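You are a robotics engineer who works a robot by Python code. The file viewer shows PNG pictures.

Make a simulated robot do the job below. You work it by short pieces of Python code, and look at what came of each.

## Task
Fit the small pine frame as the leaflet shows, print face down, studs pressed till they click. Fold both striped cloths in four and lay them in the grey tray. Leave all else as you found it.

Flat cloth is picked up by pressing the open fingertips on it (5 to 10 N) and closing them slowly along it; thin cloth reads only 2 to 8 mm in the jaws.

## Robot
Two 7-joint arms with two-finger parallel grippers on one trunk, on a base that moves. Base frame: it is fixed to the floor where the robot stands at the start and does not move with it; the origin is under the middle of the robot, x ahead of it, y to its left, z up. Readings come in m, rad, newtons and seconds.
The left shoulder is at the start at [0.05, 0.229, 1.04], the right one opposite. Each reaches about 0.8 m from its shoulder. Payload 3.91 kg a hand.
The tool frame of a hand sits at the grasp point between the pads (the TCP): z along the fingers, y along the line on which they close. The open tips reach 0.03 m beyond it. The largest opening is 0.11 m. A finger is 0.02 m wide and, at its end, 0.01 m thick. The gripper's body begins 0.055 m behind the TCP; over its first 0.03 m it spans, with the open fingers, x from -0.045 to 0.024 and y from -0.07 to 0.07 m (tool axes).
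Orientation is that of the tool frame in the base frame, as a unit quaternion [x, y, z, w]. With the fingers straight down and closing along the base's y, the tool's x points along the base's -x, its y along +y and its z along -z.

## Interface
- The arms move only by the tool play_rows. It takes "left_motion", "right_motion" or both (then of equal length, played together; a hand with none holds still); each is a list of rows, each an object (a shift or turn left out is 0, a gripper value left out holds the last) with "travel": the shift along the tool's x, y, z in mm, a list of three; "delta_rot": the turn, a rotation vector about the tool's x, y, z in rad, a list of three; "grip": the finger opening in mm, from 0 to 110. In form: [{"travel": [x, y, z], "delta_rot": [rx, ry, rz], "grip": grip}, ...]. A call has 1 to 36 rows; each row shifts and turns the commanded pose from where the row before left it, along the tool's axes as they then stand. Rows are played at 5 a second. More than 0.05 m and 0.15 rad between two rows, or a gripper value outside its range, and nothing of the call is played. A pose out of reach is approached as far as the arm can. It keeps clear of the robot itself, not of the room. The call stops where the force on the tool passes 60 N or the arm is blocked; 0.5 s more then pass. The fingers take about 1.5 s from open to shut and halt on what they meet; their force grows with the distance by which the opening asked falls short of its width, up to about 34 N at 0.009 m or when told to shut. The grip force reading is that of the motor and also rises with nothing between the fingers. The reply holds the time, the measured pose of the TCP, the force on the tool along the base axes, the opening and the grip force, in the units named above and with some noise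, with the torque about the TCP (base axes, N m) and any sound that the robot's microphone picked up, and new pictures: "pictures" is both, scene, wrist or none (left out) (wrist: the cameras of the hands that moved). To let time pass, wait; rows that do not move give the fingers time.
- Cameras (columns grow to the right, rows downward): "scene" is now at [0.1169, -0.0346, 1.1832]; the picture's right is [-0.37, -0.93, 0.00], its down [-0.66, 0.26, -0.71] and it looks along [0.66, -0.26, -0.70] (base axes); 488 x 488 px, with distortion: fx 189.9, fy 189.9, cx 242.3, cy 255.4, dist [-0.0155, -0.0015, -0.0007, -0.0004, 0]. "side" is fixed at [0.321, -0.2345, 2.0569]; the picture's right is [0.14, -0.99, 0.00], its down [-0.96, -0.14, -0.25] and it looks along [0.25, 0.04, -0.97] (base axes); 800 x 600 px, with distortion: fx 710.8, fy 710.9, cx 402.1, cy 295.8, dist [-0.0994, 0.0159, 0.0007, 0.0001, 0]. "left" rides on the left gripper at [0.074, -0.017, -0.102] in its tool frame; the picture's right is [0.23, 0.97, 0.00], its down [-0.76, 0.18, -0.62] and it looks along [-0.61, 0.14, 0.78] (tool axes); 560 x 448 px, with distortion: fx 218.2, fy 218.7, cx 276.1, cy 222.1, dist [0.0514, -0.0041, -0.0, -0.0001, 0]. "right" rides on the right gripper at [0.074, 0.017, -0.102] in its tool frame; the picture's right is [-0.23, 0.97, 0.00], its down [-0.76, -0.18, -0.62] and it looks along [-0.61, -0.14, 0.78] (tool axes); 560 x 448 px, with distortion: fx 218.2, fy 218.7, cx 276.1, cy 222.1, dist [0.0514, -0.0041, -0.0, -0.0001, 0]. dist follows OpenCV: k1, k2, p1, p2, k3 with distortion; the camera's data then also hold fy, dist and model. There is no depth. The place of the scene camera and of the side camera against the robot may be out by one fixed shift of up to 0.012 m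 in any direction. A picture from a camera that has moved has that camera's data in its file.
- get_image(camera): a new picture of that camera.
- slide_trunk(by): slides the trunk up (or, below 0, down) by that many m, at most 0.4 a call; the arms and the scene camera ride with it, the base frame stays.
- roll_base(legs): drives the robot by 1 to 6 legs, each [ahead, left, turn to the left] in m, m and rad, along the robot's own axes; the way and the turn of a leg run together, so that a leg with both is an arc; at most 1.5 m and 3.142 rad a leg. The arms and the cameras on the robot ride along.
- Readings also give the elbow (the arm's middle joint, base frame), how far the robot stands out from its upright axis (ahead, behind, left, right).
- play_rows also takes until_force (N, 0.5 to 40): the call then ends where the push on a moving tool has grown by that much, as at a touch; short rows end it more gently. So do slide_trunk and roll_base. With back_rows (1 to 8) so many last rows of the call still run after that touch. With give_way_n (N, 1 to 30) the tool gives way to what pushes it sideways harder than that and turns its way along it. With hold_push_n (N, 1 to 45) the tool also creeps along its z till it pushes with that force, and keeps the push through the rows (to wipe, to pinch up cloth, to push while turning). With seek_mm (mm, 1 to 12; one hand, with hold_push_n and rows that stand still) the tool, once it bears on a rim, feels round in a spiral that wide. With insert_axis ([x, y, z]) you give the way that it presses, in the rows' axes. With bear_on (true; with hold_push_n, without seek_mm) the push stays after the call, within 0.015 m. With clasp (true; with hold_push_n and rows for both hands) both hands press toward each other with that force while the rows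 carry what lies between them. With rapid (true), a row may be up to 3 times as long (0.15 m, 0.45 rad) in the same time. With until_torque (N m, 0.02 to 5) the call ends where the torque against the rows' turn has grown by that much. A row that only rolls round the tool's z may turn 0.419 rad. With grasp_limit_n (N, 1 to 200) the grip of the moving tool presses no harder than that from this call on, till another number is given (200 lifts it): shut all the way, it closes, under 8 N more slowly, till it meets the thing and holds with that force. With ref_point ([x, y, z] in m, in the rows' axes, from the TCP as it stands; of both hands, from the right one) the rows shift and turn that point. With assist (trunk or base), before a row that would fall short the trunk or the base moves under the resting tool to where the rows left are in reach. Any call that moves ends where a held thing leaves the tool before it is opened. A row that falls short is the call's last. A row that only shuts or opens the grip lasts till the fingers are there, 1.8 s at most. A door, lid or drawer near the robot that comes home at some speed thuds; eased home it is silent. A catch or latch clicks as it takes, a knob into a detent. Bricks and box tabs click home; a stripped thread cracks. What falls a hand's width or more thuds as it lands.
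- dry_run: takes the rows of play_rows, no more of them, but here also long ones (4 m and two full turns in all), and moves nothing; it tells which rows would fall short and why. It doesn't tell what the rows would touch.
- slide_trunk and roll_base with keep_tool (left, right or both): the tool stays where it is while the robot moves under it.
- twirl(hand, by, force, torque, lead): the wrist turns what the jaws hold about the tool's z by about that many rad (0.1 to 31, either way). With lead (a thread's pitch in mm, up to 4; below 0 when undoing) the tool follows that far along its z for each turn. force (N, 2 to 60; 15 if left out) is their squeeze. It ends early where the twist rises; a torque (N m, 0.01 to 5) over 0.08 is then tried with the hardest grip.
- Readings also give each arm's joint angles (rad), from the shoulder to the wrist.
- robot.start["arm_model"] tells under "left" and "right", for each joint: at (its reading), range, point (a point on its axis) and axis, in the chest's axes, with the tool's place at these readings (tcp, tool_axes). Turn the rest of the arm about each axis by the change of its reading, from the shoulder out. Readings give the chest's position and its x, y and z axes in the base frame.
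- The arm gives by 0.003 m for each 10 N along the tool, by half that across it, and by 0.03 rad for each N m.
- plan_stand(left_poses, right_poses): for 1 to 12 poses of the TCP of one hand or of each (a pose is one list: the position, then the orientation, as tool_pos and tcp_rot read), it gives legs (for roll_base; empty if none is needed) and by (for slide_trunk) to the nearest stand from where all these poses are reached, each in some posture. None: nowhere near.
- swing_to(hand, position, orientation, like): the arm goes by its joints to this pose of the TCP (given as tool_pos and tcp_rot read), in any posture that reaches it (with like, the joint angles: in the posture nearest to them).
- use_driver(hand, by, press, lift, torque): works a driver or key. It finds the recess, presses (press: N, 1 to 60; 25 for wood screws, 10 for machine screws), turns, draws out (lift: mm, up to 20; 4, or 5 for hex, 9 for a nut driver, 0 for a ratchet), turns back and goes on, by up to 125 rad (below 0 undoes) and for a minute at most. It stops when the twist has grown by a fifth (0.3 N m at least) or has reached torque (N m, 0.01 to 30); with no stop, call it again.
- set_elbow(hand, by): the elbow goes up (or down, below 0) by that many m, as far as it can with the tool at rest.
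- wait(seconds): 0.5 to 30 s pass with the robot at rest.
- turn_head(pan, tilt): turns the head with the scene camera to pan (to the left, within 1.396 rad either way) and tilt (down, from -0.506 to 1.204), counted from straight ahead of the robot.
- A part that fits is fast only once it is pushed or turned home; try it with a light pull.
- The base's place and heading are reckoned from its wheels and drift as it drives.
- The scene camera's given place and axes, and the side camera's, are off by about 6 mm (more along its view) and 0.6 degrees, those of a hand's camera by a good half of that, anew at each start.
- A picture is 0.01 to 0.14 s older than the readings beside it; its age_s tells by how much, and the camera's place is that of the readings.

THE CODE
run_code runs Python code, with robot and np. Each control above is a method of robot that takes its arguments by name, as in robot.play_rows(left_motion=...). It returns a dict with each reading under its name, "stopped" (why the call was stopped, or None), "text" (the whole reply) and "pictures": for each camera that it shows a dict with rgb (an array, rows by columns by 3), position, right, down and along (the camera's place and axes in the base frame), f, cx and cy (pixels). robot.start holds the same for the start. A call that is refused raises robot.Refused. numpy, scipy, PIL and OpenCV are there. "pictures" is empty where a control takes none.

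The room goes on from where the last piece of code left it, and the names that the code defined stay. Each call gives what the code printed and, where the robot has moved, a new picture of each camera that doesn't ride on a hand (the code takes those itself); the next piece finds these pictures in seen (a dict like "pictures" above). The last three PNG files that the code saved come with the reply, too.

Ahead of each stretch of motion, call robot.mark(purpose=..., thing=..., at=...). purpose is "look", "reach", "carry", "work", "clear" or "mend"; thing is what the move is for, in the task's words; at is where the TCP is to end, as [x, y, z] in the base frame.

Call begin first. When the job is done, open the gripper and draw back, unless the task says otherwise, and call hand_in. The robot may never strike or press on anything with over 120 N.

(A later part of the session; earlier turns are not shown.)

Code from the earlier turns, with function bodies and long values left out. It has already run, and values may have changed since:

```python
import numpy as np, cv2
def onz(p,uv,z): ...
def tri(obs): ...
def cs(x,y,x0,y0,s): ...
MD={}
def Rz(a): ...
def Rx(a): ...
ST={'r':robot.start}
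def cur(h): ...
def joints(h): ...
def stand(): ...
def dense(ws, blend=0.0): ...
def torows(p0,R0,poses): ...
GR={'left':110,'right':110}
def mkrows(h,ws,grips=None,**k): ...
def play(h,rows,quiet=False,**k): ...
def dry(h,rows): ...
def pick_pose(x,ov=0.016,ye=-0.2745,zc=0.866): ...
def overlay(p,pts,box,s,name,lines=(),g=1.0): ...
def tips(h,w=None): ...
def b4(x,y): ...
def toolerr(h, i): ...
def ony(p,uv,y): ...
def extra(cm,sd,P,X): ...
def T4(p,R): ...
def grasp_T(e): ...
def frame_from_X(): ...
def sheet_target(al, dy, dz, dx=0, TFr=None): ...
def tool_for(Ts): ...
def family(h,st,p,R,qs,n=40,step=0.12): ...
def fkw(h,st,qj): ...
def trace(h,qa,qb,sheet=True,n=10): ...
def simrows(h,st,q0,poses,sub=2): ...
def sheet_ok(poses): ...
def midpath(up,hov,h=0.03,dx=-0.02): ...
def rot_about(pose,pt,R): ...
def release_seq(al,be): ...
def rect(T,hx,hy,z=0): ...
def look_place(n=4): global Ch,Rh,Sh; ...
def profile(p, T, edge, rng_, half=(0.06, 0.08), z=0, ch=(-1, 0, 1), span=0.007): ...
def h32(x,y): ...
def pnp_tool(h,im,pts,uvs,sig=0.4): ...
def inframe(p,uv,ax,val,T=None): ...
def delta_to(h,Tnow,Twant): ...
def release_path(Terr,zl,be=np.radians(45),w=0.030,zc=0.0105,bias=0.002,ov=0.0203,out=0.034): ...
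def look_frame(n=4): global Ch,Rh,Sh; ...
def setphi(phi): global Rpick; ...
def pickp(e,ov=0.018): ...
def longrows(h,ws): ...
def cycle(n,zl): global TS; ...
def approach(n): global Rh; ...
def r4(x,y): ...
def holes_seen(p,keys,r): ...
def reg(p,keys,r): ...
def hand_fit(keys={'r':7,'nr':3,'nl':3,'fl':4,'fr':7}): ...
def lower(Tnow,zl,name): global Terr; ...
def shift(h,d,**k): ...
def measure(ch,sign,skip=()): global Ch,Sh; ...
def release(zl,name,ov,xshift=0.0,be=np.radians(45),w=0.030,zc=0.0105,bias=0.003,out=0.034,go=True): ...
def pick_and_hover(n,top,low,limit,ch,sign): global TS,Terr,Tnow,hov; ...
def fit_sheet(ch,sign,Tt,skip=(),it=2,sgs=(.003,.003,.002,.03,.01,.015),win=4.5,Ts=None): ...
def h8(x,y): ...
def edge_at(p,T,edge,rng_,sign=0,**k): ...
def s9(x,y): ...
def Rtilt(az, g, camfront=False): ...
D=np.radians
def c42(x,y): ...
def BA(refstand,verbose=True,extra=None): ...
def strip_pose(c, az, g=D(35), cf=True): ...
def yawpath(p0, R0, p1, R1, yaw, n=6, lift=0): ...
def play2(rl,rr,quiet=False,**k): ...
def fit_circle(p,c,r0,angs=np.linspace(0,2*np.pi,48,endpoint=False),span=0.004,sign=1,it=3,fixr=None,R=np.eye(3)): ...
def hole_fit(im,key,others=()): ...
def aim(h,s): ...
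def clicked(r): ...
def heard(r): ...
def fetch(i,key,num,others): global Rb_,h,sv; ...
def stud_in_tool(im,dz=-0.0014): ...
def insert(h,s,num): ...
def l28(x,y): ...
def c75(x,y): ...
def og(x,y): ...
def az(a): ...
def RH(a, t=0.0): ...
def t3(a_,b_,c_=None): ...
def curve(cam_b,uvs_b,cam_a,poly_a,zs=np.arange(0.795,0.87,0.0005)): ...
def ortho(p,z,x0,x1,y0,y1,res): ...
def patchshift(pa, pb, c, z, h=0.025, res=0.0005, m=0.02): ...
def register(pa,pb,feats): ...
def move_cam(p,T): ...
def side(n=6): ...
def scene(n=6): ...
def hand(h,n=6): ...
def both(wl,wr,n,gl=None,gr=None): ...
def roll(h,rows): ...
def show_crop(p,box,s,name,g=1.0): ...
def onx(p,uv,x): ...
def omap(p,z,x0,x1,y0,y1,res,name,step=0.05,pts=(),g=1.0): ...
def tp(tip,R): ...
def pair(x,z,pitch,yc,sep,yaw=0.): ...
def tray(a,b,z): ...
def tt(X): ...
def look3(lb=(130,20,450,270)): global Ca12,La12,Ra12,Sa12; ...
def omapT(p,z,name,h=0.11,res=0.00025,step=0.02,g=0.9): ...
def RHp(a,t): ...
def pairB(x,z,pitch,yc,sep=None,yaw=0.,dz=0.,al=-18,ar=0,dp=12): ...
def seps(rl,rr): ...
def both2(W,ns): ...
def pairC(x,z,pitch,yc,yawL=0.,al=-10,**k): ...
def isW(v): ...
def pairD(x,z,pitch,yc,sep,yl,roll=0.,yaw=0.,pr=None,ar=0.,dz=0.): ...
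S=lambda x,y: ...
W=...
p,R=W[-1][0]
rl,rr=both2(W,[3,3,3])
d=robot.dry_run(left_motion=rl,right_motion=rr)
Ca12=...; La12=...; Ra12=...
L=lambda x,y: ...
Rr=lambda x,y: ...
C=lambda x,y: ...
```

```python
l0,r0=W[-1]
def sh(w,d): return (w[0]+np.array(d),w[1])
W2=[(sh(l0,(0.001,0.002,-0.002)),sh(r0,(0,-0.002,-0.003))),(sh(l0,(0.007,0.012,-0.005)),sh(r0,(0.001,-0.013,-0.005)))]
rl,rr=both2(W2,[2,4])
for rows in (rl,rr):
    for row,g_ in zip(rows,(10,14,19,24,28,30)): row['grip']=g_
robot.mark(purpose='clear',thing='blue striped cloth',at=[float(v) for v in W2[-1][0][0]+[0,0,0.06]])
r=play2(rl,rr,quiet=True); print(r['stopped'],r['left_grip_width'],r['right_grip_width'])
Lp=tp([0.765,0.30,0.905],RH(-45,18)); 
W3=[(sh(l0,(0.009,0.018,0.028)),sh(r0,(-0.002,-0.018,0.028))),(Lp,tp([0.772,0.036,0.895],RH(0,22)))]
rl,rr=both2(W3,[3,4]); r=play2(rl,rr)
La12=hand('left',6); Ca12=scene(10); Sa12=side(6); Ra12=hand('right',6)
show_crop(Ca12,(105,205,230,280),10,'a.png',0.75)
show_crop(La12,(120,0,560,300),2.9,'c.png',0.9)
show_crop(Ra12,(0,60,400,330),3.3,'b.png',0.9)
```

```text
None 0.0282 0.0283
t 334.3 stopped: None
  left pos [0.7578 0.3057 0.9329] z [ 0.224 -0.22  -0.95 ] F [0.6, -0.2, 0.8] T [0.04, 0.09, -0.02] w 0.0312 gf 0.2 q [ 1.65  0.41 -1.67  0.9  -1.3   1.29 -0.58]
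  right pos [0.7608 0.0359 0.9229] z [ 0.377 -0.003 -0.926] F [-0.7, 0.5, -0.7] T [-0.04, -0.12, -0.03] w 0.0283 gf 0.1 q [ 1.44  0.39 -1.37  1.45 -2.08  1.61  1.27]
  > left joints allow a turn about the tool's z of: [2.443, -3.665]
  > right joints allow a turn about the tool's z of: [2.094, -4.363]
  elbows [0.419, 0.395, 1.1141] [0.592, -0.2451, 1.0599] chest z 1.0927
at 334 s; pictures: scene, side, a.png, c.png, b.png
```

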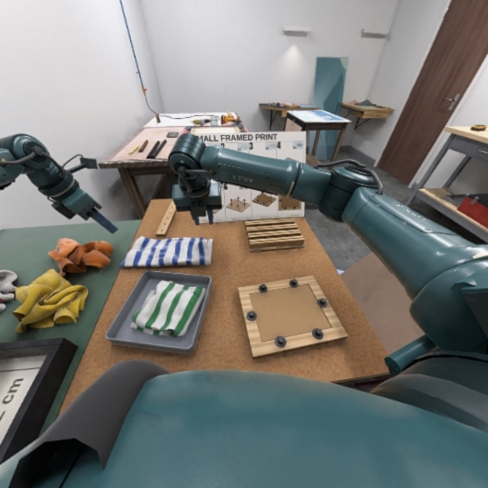

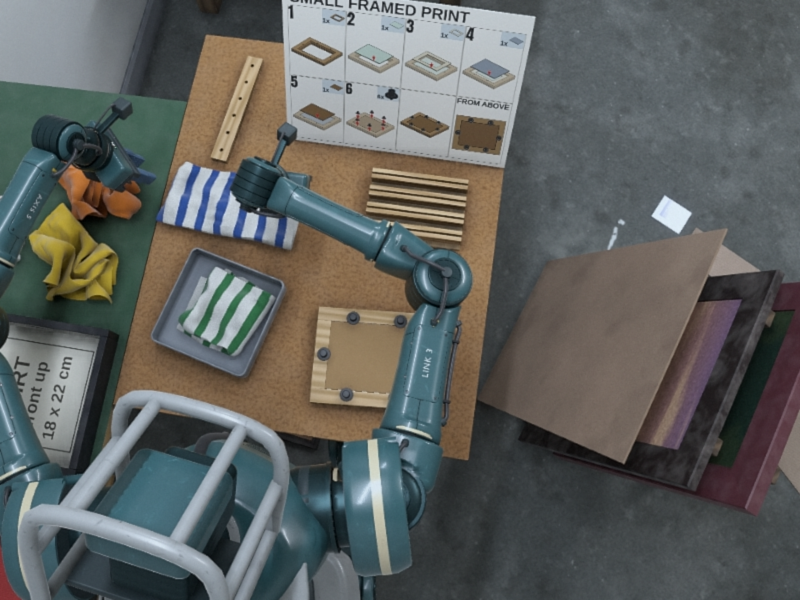

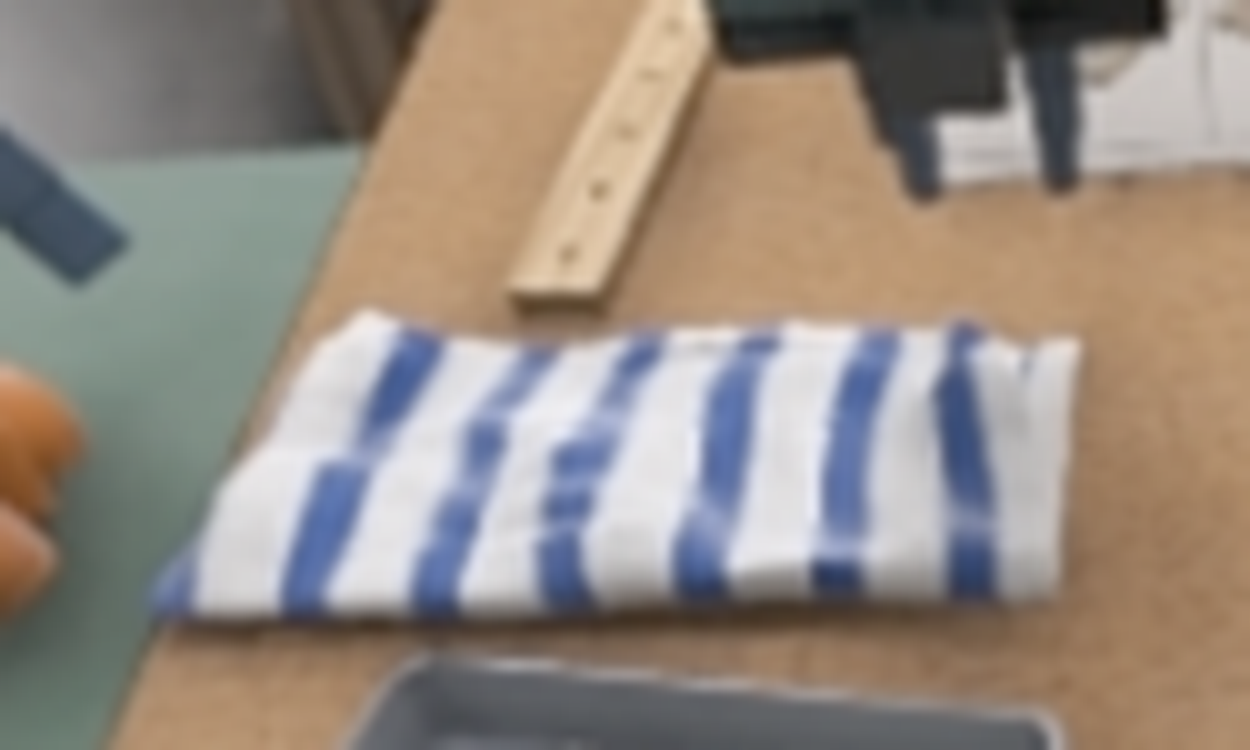

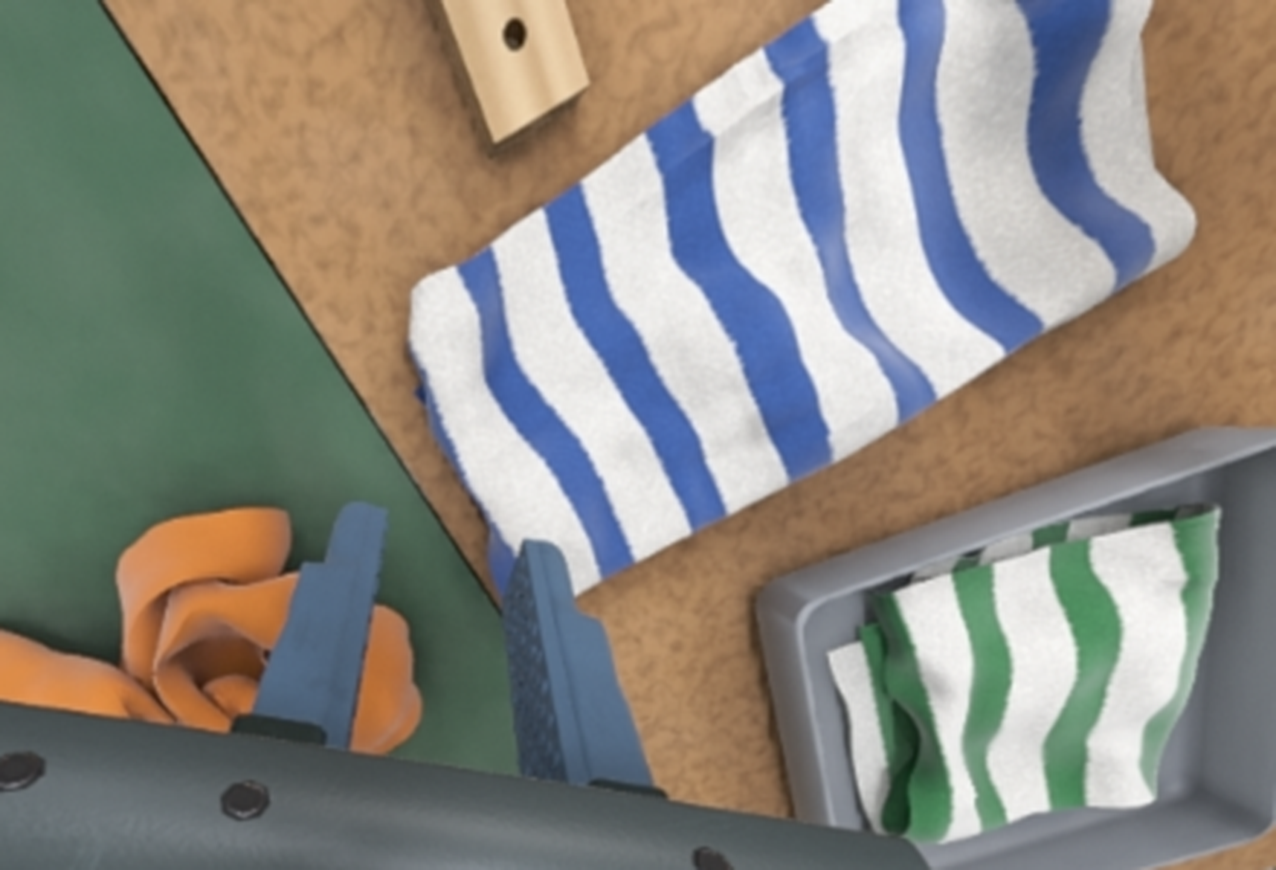

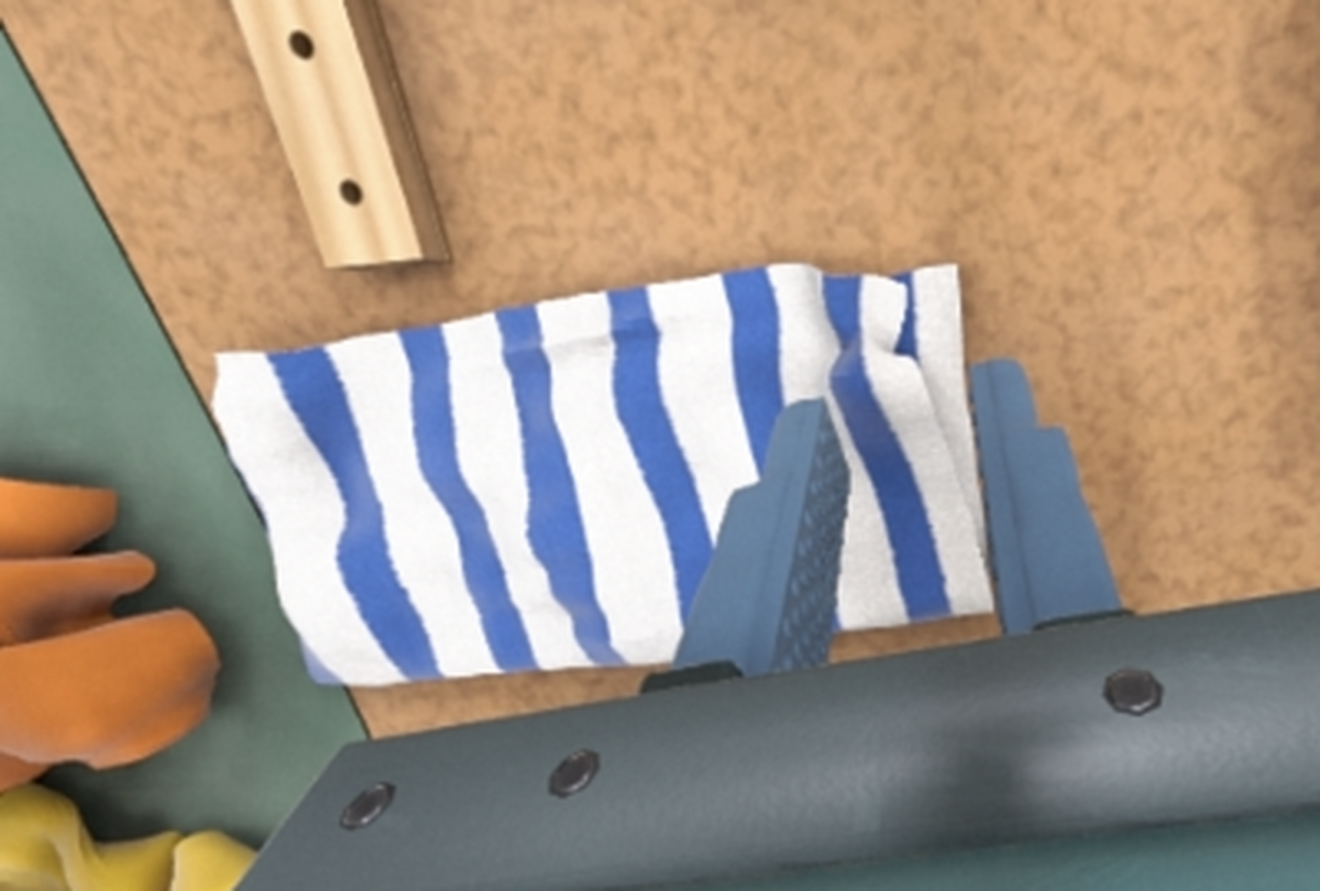

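```python
omap(Ra12,0.804,0.66,0.84,-0.02,0.16,0.0002,'a.png',step=0.02)
omap(Sa12,0.808,0.64,0.85,-0.01,0.33,0.0003,'b.png',step=0.04)
L=lambda x,y:(La12,cs(x,y,120,0,2.9)); Rr=lambda x,y:(Ra12,cs(x,y,0,60,3.3)); C=lambda x,y:(Ca12,cs(x,y,105,205,10))
print('E',tri([Rr(957,265),C(1080,342)]))
print('fold right',tri([Rr(992,610),C(1057,592)]),tri([Rr(992,610),L(1196,222)]))
print('s1 near',tri([Rr(928,617),L(1135,270)]))
print('s4 near',tri([Rr(605,664),L(810,470)]),'s6',tri([Rr(420,680),L(618,568)]))
print('B',tri([Rr(217,353),L(413,290)]))
print('kink',tri([Rr(895,350),C(985,360)]))
omapT(La12,0.82,'c.png')
```

```text
E (array([0.8065, 0.02  , 0.8031]), [np.float64(0.3), np.float64(0.3)])
fold right (array([0.6891, 0.0286, 0.8047]), [np.float64(1.1), np.float64(1.1)]) (array([0.6927, 0.0295, 0.8076]), [np.float64(2.3), np.float64(2.3)])
s1 near (array([0.6926, 0.0524, 0.8099]), [np.float64(0.2), np.float64(0.2)])
s4 near (array([0.6962, 0.1732, 0.815 ]), [np.float64(0.9), np.float64(0.9)]) s6 (array([0.7008, 0.2503, 0.8088]), [np.float64(0.3), np.float64(0.3)])
B (array([0.8267, 0.2653, 0.8118]), [np.float64(0.8), np.float64(0.8)])
kink (array([0.7853, 0.0467, 0.8158]), [np.float64(2.9), np.float64(2.9)])
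at 334 s; pictures: a.png, b.png, c.png
```

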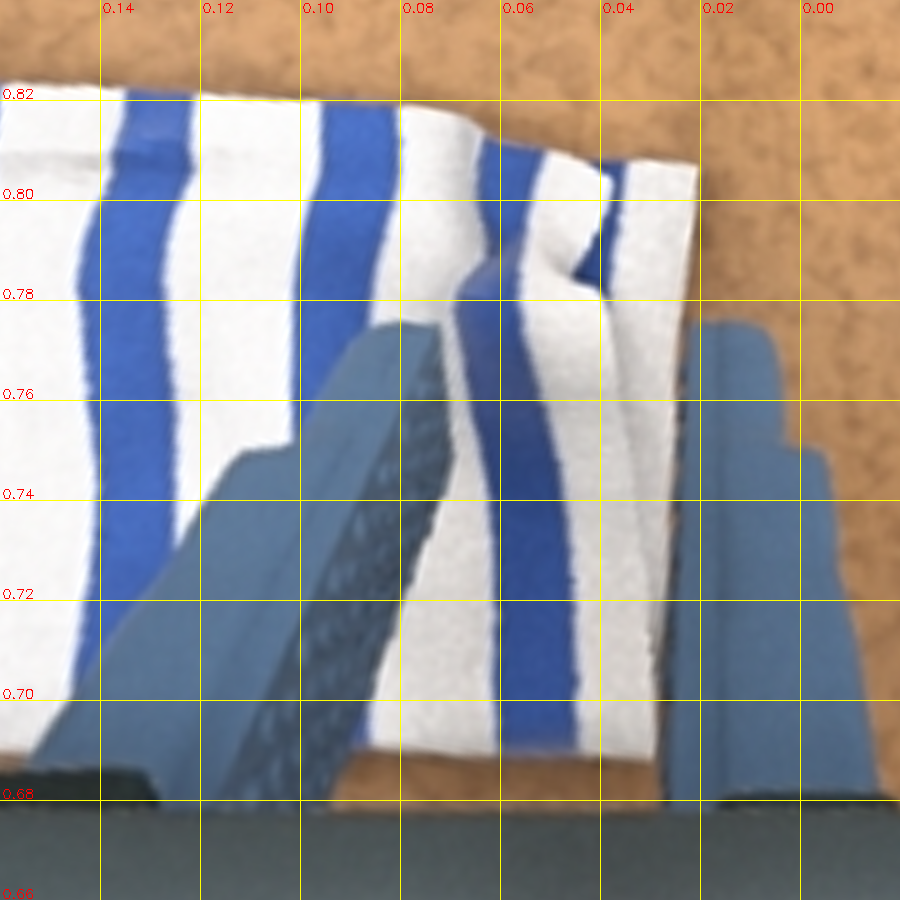

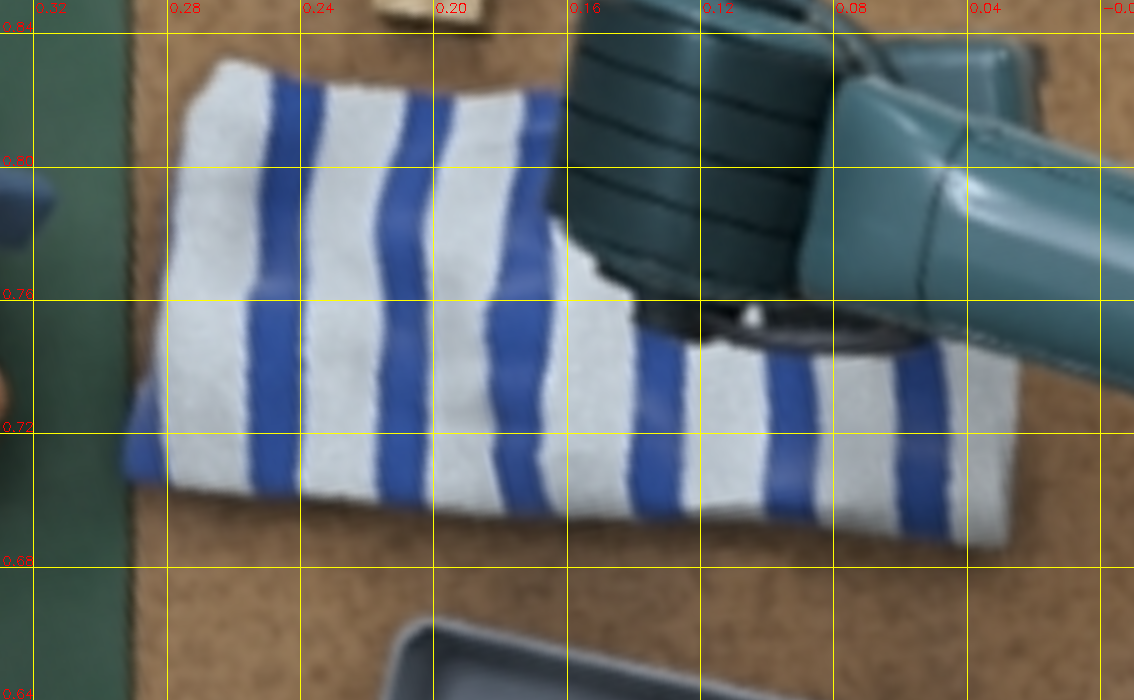

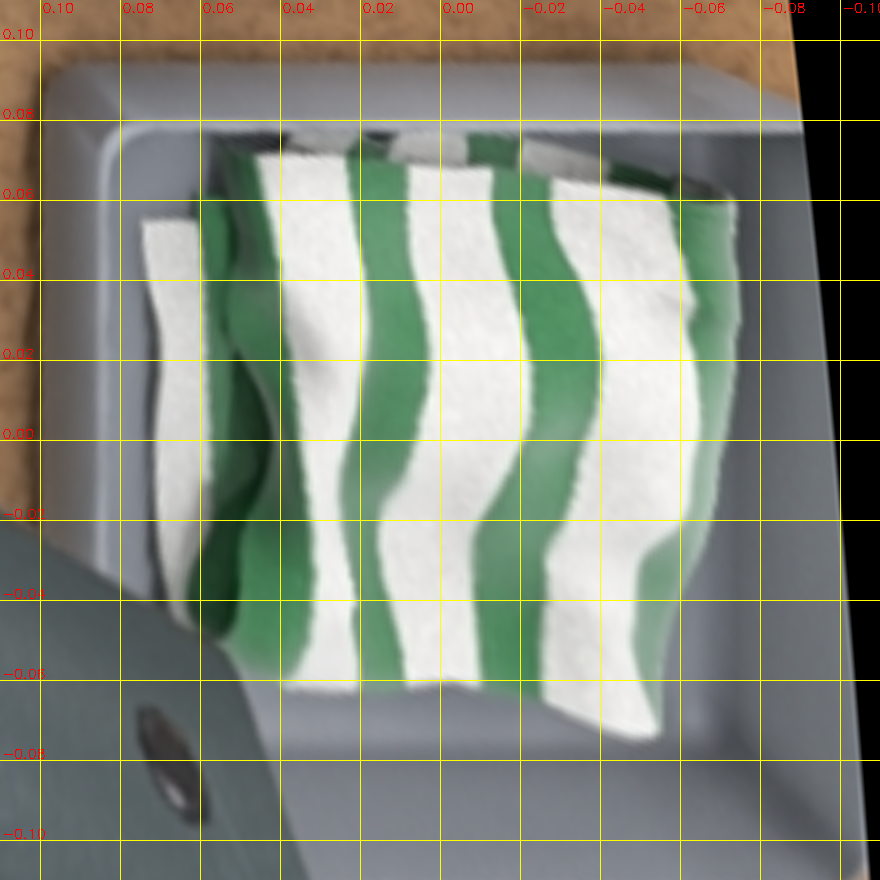

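```python
def lproj(w,P):
    p,R=w; o=p+R@[0.074,-0.017,-0.102]; Q=(np.array(P)-o)@R
    a=Q@[0.23,0.97,0]; b=Q@[-0.76,0.18,-0.62]; c=Q@[-0.61,0.14,0.78]
    return np.round(np.c_[276+218*a/c,222+218*b/c])
P=[tray(a,b,0.83) for a in(-0.07,0.07) for b in(-0.07,0.07)]
for tip,a,t in (((0.60,0.385,0.98),-70,25),((0.58,0.36,0.98),-80,32),((0.56,0.35,0.97),-75,35),((0.62,0.35,0.97),-90,35)):
    w=tp(tip,RH(a,t)); qs,em=simrows('left',stand(),joints('left'),[w]*12)
    print(tip,a,t,lproj(w,P).tolist(),np.round(qs[-1],2),round(em,4),np.round(w[0]+w[1]@[0.074,-0.017,-0.102],3))
RP=RH(-4,7)
def RB(t=7,roll=0.,a=-13): return Rz(D(a))@Rx(D(roll))@Rz(-D(a))@RH(a,t)
print(RB(7,15)[:,2])
seq=[tp([0.751,0.051,0.83],RP),tp([0.75,0.051,0.80],RP),tp([0.75,0.09,0.93],RB(10,10,-4)),tp([0.74,0.15,1.05],RB(14,5,-6)),tp(tray(0,-0.064,1.10),RB(10,0)),tp(tray(0,-0.064,1.055),RB(10,0)),tp(tray(0,0.04,0.95),RB(8,0)),tp(tray(0,-0.026,0.84),RB(7,14))]
q=joints('right')
for w in seq:
    qs,em=simrows('right',stand(),q,[w]*10); q=qs[-1]; print(np.round(w[0],3),np.round(q,2),round(em,4))
print(MD['right']['rng'].T)
```

```text
(0.6, 0.385, 0.98) -70 25 [[478.0, 26.0], [393.0, 111.0], [417.0, -86.0], [325.0, 16.0]] [ 1.77  1.   -1.59  1.44 -1.11  1.5  -1.02] 0.0132 [0.62 0.38 1.13]
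(0.58, 0.36, 0.98) -80 32 [[412.0, 30.0], [352.0, 118.0], [331.0, -49.0], [268.0, 48.0]] [ 1.72  1.04 -1.55  1.48 -0.99  1.51 -1.18] 0.0191 [0.596 0.37  1.13 ]
(0.56, 0.35, 0.97) -75 35 [[405.0, 51.0], [342.0, 130.0], [330.0, -29.0], [261.0, 55.0]] [ 1.71  1.15 -1.58  1.64 -0.97  1.4  -1.09] 0.0278 [0.573 0.368 1.12 ]
(0.62, 0.35, 0.97) -90 35 [[406.0, 26.0], [364.0, 121.0], [316.0, -33.0], [271.0, 70.0]] [ 1.64  0.84 -1.5   1.2  -0.96  1.62 -1.41] 0.0164 [0.637 0.365 1.12 ]
[ 0.1765  0.2229 -0.9587]
[0.747 0.051 0.859] [ 1.35  0.29 -1.35  1.22 -1.94  1.6   1.23] 0.0001
[0.746 0.051 0.829] [ 1.3   0.28 -1.37  1.21 -1.97  1.55  1.23] 0.0
[0.745 0.085 0.958] [ 1.47  0.28 -1.23  1.29 -1.88  1.62  1.29] 0.0007
[0.733 0.148 1.078] [ 1.75 -0.03 -1.22  0.91 -1.86  1.79  1.27] 0.0022
[0.535 0.075 1.129] [ 1.94  0.2  -1.24  1.68 -1.31  1.99  2.04] 0.0532
[0.535 0.075 1.084] [ 1.86  0.22 -1.3   1.77 -1.37  1.92  2.08] 0.0
[0.559 0.176 0.979] [ 1.69 -0.04 -1.47  1.45 -1.59  1.73  1.98] 0.0012
[0.543 0.105 0.868] [ 1.48  0.32 -1.62  1.97 -1.92  1.4   2.18] 0.0067
[[-1.1519 -0.4014 -2.5656  0.0349 -2.8623 -2.0071 -3.002 ]
 [ 2.9671  2.5656  2.5656  2.5133  2.8623  2.0071  3.002 ]]
at 334 s; pictures: none, as the robot has not moved
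```

```python
for tip,a,t in (((0.50,0.36,0.98),-45,30),((0.48,0.34,0.98),-40,30),((0.52,0.35,0.98),-55,38),((0.46,0.35,0.98),-45,35),((0.50,0.34,1.0),-50,40)):
    w=tp(tip,RH(a,t)); qs,em=simrows('left',stand(),joints('left'),[w]*15)
    print(tip,a,t,lproj(w,P).tolist(),np.round(qs[-1],2),np.round(w[0]+w[1]@[0.074,-0.017,-0.102],3))
RP=RH(-4,8)
seq=[tp([0.751,0.051,0.83],RP),tp([0.75,0.051,0.80],RP),tp([0.75,0.08,0.93],RB(9,15,-4)),tp([0.73,0.13,1.06],RB(10,20,-6)),tp(tray(0,-0.064,1.095),RB(10,20)),tp(tray(0,-0.064,1.055),RB(9,15)),tp(tray(0,0.04,0.95),RB(8,5)),tp(tray(0,-0.026,0.84),RB(8,14))]
q=joints('right')
for w in seq:
    qs,em=simrows('right',stand(),q,[w]*10); q=qs[-1]; print(np.round(w[0],3),np.round(q,2),round(em,4))
```

```text
(0.5, 0.36, 0.98) -45 30 [[439.0, 96.0], [347.0, 130.0], [417.0, -18.0], [315.0, 18.0]] [ 1.92  1.44 -1.68  2.06 -1.21  1.27 -0.42] [0.511 0.373 1.13 ]
(0.48, 0.34, 0.98) -40 30 [[427.0, 106.0], [333.0, 132.0], [412.0, -9.0], [308.0, 16.0]] [ 1.96  1.49 -1.69  2.21 -1.27  1.26 -0.24] [0.49  0.354 1.13 ]
(0.52, 0.35, 0.98) -55 38 [[410.0, 104.0], [334.0, 150.0], [366.0, 16.0], [284.0, 59.0]] [ 1.83  1.4  -1.66  1.96 -1.05  1.19 -0.72] [0.521 0.378 1.129]
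(0.46, 0.35, 0.98) -45 35 [[410.0, 89.0], [322.0, 120.0], [381.0, -14.0], [286.0, 15.0]] [ 1.94  1.62 -1.68  2.21 -1.17  1.23 -0.46] [0.462 0.372 1.13 ]
(0.5, 0.34, 1.0) -50 40 [[393.0, 123.0], [318.0, 158.0], [356.0, 41.0], [278.0, 73.0]] [ 1.91  1.49 -1.67  2.08 -1.06  1.17 -0.58] [0.495 0.372 1.148]
[0.747 0.051 0.859] [ 1.35  0.29 -1.35  1.24 -1.95  1.6   1.24] 0.0001
[0.746 0.051 0.829] [ 1.3   0.29 -1.38  1.22 -1.98  1.55  1.24] 0.0
[0.745 0.073 0.958] [ 1.43  0.36 -1.19  1.37 -1.85  1.56  1.29] 0.0008
[0.724 0.121 1.087] [ 1.64  0.21 -1.1   1.24 -1.78  1.68  1.39] 0.0009
[0.532 0.065 1.122] [ 1.68  0.3  -0.96  1.97 -1.56  1.93  2.16] 0.0156
[0.534 0.067 1.083] [ 1.63  0.3  -1.03  1.98 -1.58  1.93  2.15] 0.0
[0.559 0.173 0.979] [ 1.53 -0.01 -1.3   1.55 -1.79  1.83  2.  ] 0.0023
[0.543 0.105 0.868] [ 1.28  0.31 -1.43  1.98 -2.05  1.59  2.12] 0.0042
at 334 s; pictures: none, as the robot has not moved
```

```python
seq=[tp([0.751,0.051,0.83],RP),tp([0.75,0.051,0.80],RP),tp([0.75,0.08,0.93],RB(9,15,-4)),tp([0.73,0.13,1.06],RB(10,15,-6)),tp(tray(0,-0.064,1.095),RB(14,15)),tp(tray(0,-0.064,1.055),RB(12,10)),tp(tray(0,0.04,0.95),RB(8,5)),tp(tray(0,-0.026,0.84),RB(8,14))]
print(robot.dry_run(right_motion=longrows('right',seq))['text'])
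LP=tp((0.53,0.36,0.99),RH(-52,34))
rl=mkrows('left',[tp((0.69,0.33,0.96),RH(-47,24)),LP],n=9)
rr=mkrows('right',[tp([0.751,0.051,0.832],RP)],grips=[36],n=9)
d=robot.dry_run(left_motion=rl,right_motion=rr); print(d['text'])
if 'every row' in d['text']:
    robot.mark(purpose='reach',thing='blue striped cloth',at=[float(v) for v in seq[1][0]])
    r=play2(rl,rr)
    Ra12=hand('right',6); La12=hand('left',4)
    p,R=cur('right'); T_=[np.array([t[0],t[1],0.802]) for t in tips('right')]
    overlay(Ra12,T_,(160,110,400,290),5,'b.png',g=1.3); print(np.round(T_,3))
    show_crop(La12,(180,0,560,260),3,'c.png',0.9)
```

```text
every row is in reach
every row is in reach
t 336.4 stopped: None
  left pos [0.5209 0.3733 1.0148] z [ 0.343 -0.436 -0.832] F [0.0, -0.6, 1.4] T [0.15, 0.06, 0.02] w 0.0312 gf 0.0 q [ 1.77  1.35 -1.53  1.91 -1.12  1.28 -0.61]
  right pos [0.747  0.0522 0.8604] z [ 0.139 -0.011 -0.99 ] F [-0.7, 0.6, -0.2] T [-0.07, -0.1, 0.0] w 0.0343 gf 0.0 q [ 1.35  0.29 -1.35  1.24 -1.96  1.6   1.24]
  > left joints allow a turn about the tool's z of: [2.269, -3.665]
  > right joints allow a turn about the tool's z of: [2.094, -4.189]
  elbows [0.1699, 0.5279, 1.111] [0.5878, -0.2149, 1.0309] chest z 1.0927
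[[0.76  0.034 0.802]
 [0.759 0.024 0.802]
 [0.762 0.068 0.802]
 [0.763 0.078 0.802]
 [0.74  0.035 0.802]
 [0.739 0.025 0.802]
 [0.743 0.07  0.802]
 [0.743 0.08  0.802]]
at 336 s; pictures: scene, side, b.png, c.png
```

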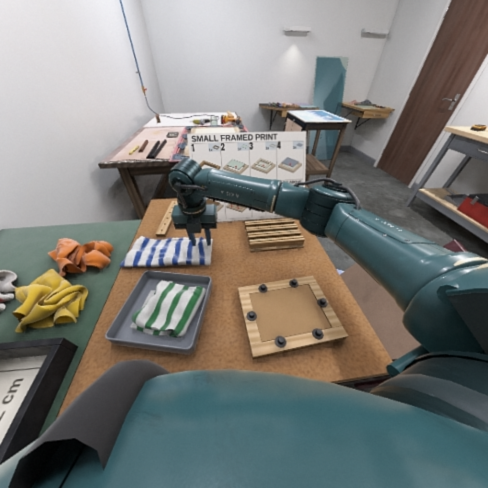

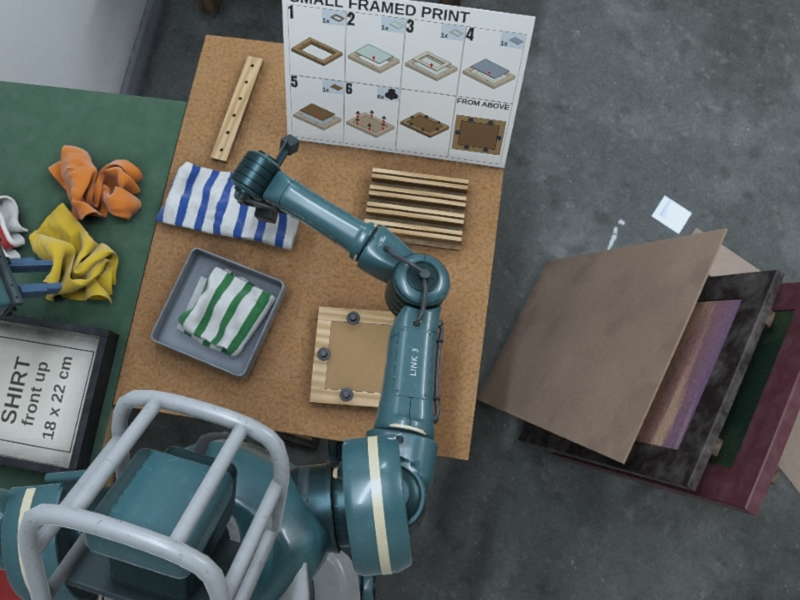

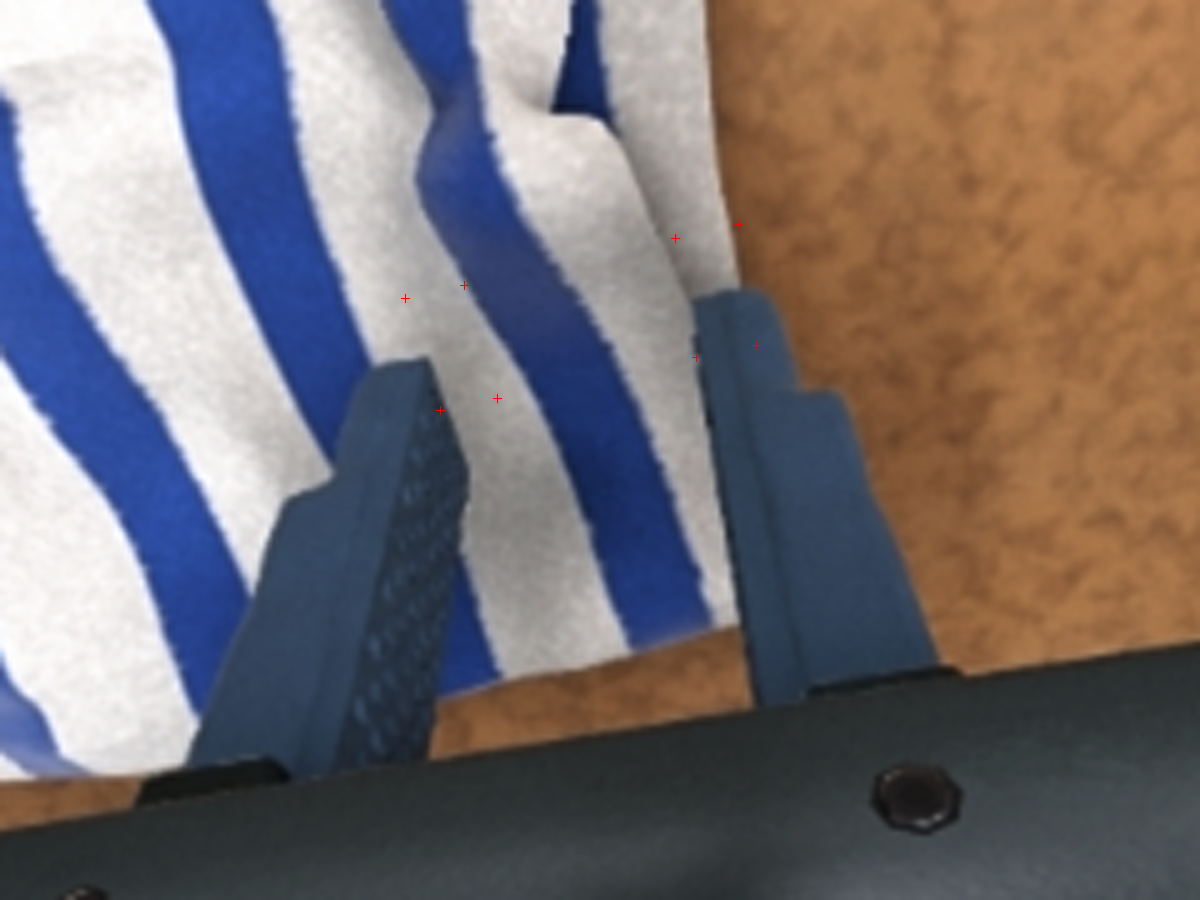

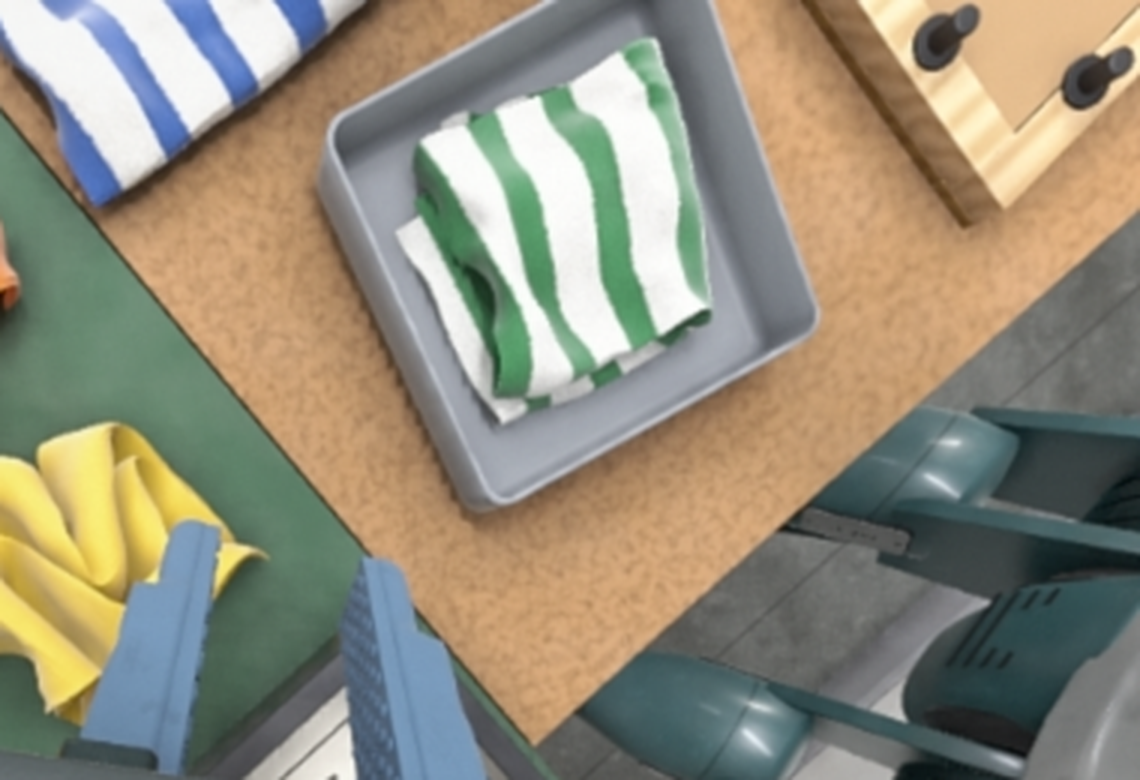

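```python
r0=ST['r']; F0=np.array(r0['right_force']) if 'right_force' in r0 else None
print([k for k in r0 if 'right' in k])
rows=mkrows('right',[tp([0.750,0.0495,0.812],RP),tp([0.750,0.0495,0.793],RP)],n=8)
r=play('right',rows,until_force=4)
z={'travel':[0,0,0],'delta_rot':[0,0,0]}
r=play('right',[dict(z) for _ in range(4)],hold_push_n=7)
print(np.round(tips('right'),4))
```

```text
['right_tool_pos', 'right_tcp_rot', 'right_force', 'right_ft_torque', 'right_grip_width', 'right_finger_force', 'right_joint angles', 'right_elbow', "right joints allow a turn about the tool's z of"]
t 338.8 stopped: stopped in row 8 (right hand): the force on the tool changed by as much as was asked; the commanded pose now lies on the row's line, as far along as the tool got
  right pos [0.7468 0.0502 0.8301] z [ 0.139 -0.011 -0.99 ] F [-0.5, 0.6, 1.5] T [-0.1, -0.06, 0.0] w 0.0343 gf 0.1 q [ 1.3   0.29 -1.37  1.23 -1.98  1.55  1.24]
  > right joints allow a turn about the tool's z of: [2.094, -4.189]
  > stopped in row 8 (right hand): the force on the tool changed by as much as was asked; the commanded pose now lies on the row's line, as far along as the tool got
t 340.4 stopped: None
  right pos [0.7468 0.0489 0.8296] z [ 0.141 -0.013 -0.99 ] F [-1.3, -2.0, 7.4] T [-0.24, 0.0, 0.01] w 0.0269 gf 1.6 q [ 1.3   0.29 -1.37  1.23 -1.99  1.55  1.24]
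  > right joints allow a turn about the tool's z of: [2.094, -4.189]
[[0.7599 0.0343 0.8014]
 [0.7591 0.0244 0.8014]
 [0.7619 0.0612 0.8013]
 [0.7627 0.0711 0.8013]
 [0.7401 0.0358 0.7985]
 [0.7394 0.0259 0.7985]
 [0.7422 0.0627 0.7985]
 [0.743  0.0726 0.7984]]
at 341 s; pictures: scene, side
```

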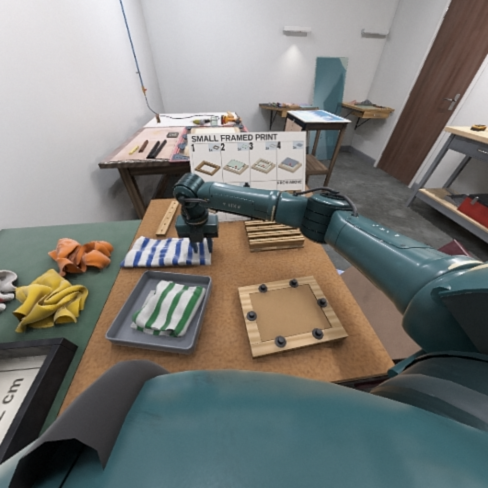

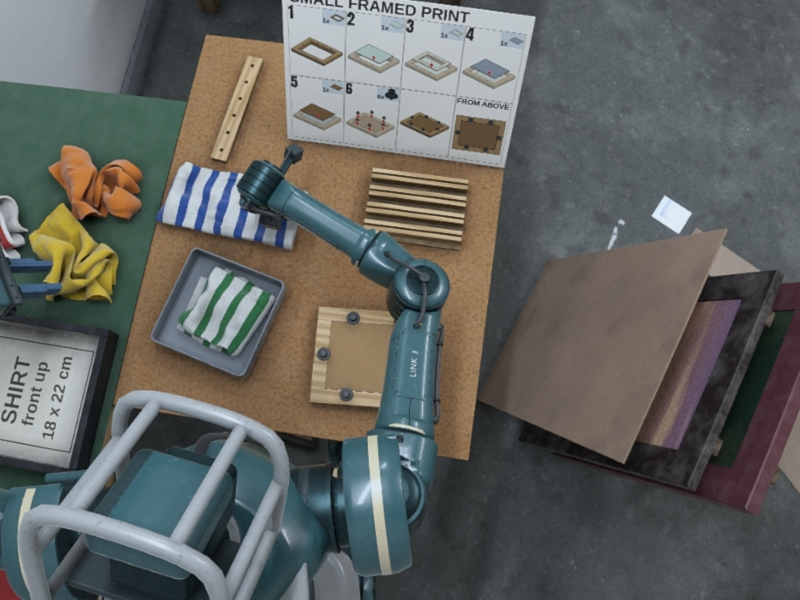

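```python
print(r['text'][:1800]); print(rows[-2:],GR)
Ra12=hand('right',6); Ca12=scene(8)
show_crop(Ra12,(160,110,400,290),5,'b.png',1.3); show_crop(Ca12,(160,215,230,280),14,'a.png',0.75)
```

```text
time: 340.4
left_tool_pos: [0.5206, 0.3733, 1.0147]
left_tcp_rot: [0.861, -0.419, 0.26, 0.126]
left_force: [0.7, 0.0, 1.2]
left_mean force: [0.59, 0.04, 1.08]
left_ft_torque: [0.07, 0.12, -0.04]
left_grip_width: 0.0312
left_finger_force: 0.0
left_joint angles: [1.766, 1.347, -1.532, 1.911, -1.124, 1.281, -0.607]
left_elbow: [0.1709, 0.5279, 1.111]
right_tool_pos: [0.7468, 0.0489, 0.8296]
right_tcp_rot: [0.997, -0.038, 0.071, 0.004]
right_force: [-1.3, -2.0, 7.4]
right_mean force: [-1.24, 0.42, 5.75]
right_ft_torque: [-0.24, 0.0, 0.01]
right_grip_width: 0.0269
right_finger_force: 1.6
right_joint angles: [1.302, 0.293, -1.372, 1.225, -1.986, 1.548, 1.243]
right_elbow: [0.5849, -0.217, 1.0161]
right joints allow a turn about the tool's z of: [2.094, -4.189]
trunk travel left (down, up): [-0.313, 0.19]
robot x, y, heading: [0.1758, -0.0192, 0.266]
stands out: [0.64, 0.3, 0.59, 0.37]
chest position: [0.1753, -0.0161, 1.0925]
chest axes: [[0.9657, 0.2598, 0.0008], [-0.2598, 0.9657, 0.0], [-0.0008, -0.0002, 1.0]]
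head pan, tilt: [-0.377, 0.782]
[{'travel': [-0.5264742182649678, 0.059370204859740774, 3.5984462496693643], 'delta_rot': [2.7140959273337764e-05, -1.4432739799519474e-05, -6.930501240317592e-06]}, {'travel': [-0.17490471620912215, 0.018138054139494455, 1.1995946606900885], 'delta_rot': [8.279033253630616e-06, -4.402539038375403e-06, -2.1140686168752907e-06]}] {'left': 30, 'right': 36.0}
at 341 s; pictures: b.png, a.png
```

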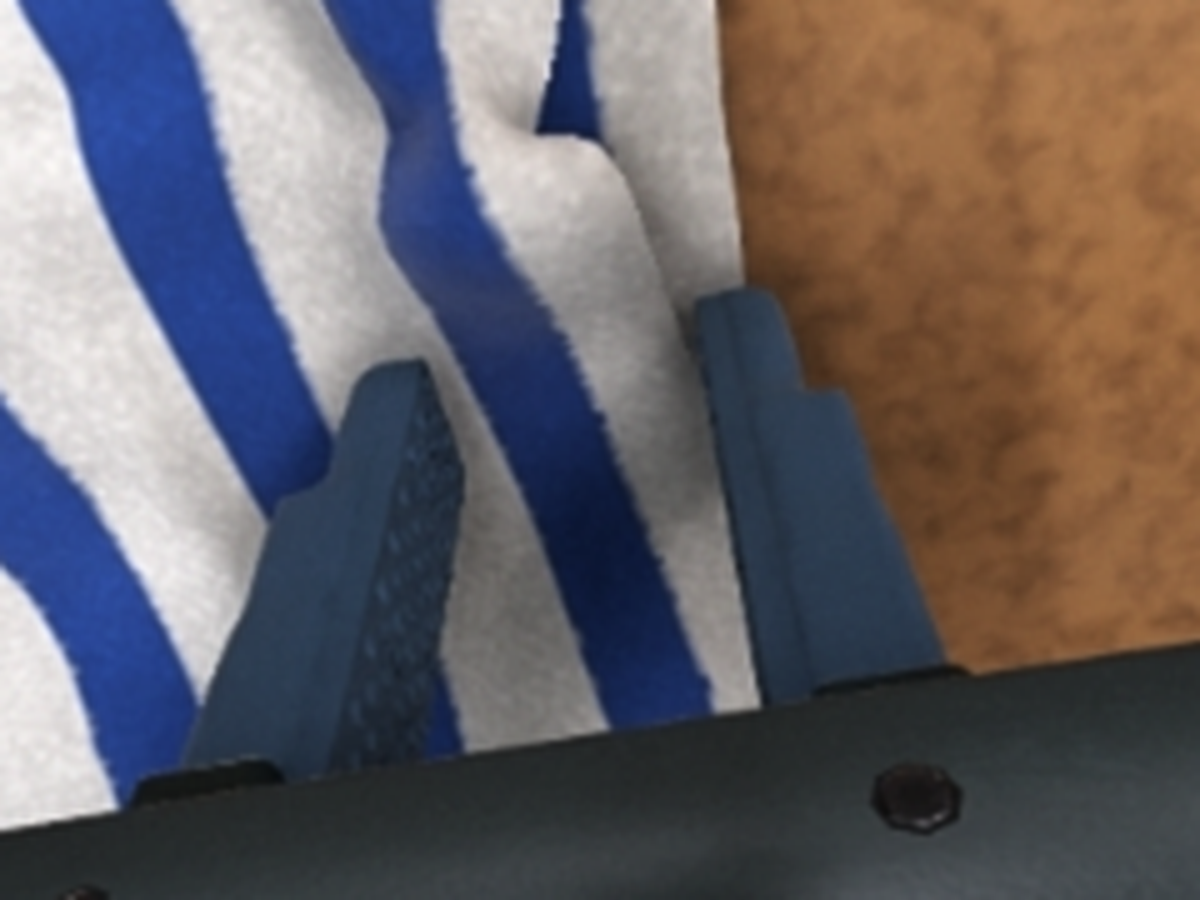

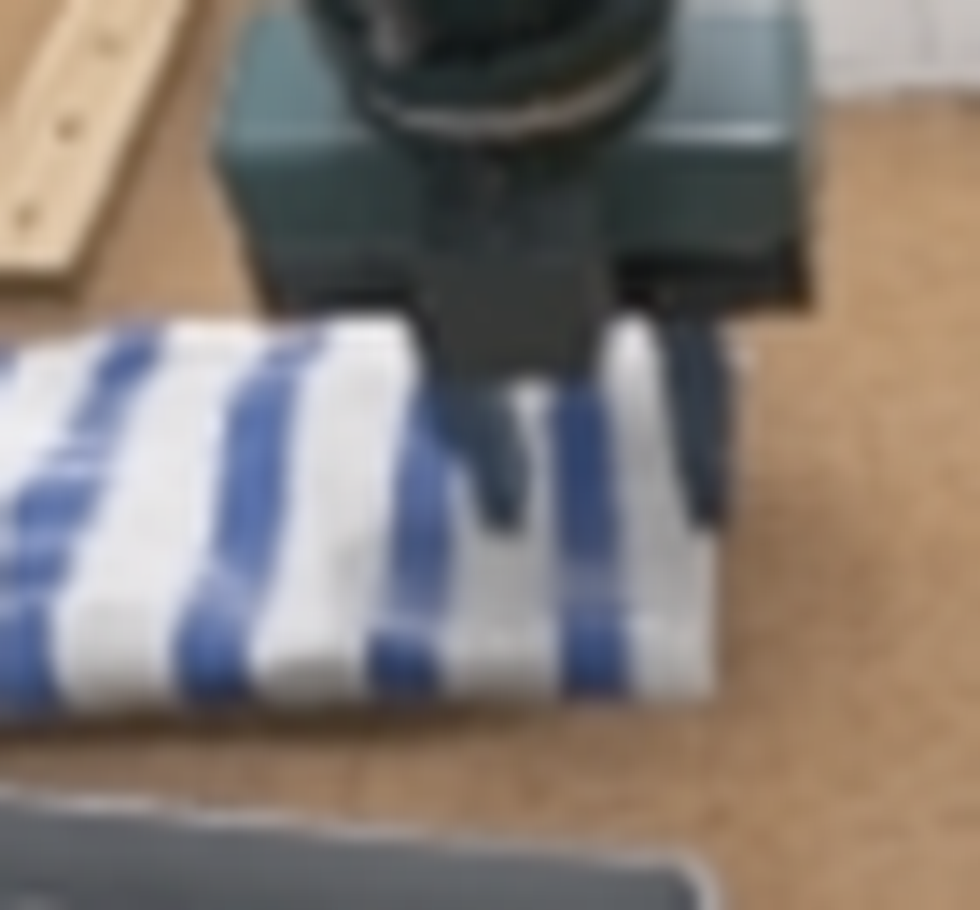

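```python
robot.mark(purpose='work',thing='blue striped cloth',at=[float(v) for v in cur('right')[0]])
r=play('right',[dict(z,grip=g_) for g_ in (31,26,21,15,0)],hold_push_n=7)
Ra12=hand('right',6); Ca12=scene(8)
show_crop(Ra12,(120,90,400,290),4.5,'b.png',1.2); show_crop(Ca12,(160,215,230,280),14,'a.png',0.75)
```

```text
t 346.7 stopped: None
  right pos [0.7475 0.049  0.8296] z [ 0.141 -0.006 -0.99 ] F [-1.5, -1.8, 7.1] T [-0.17, -0.04, 0.0] w 0.0062 gf 4.4 q [ 1.3   0.3  -1.37  1.23 -1.99  1.54  1.24]
  > right joints allow a turn about the tool's z of: [2.094, -4.189]
at 347 s; pictures: scene, side, b.png, a.png
```

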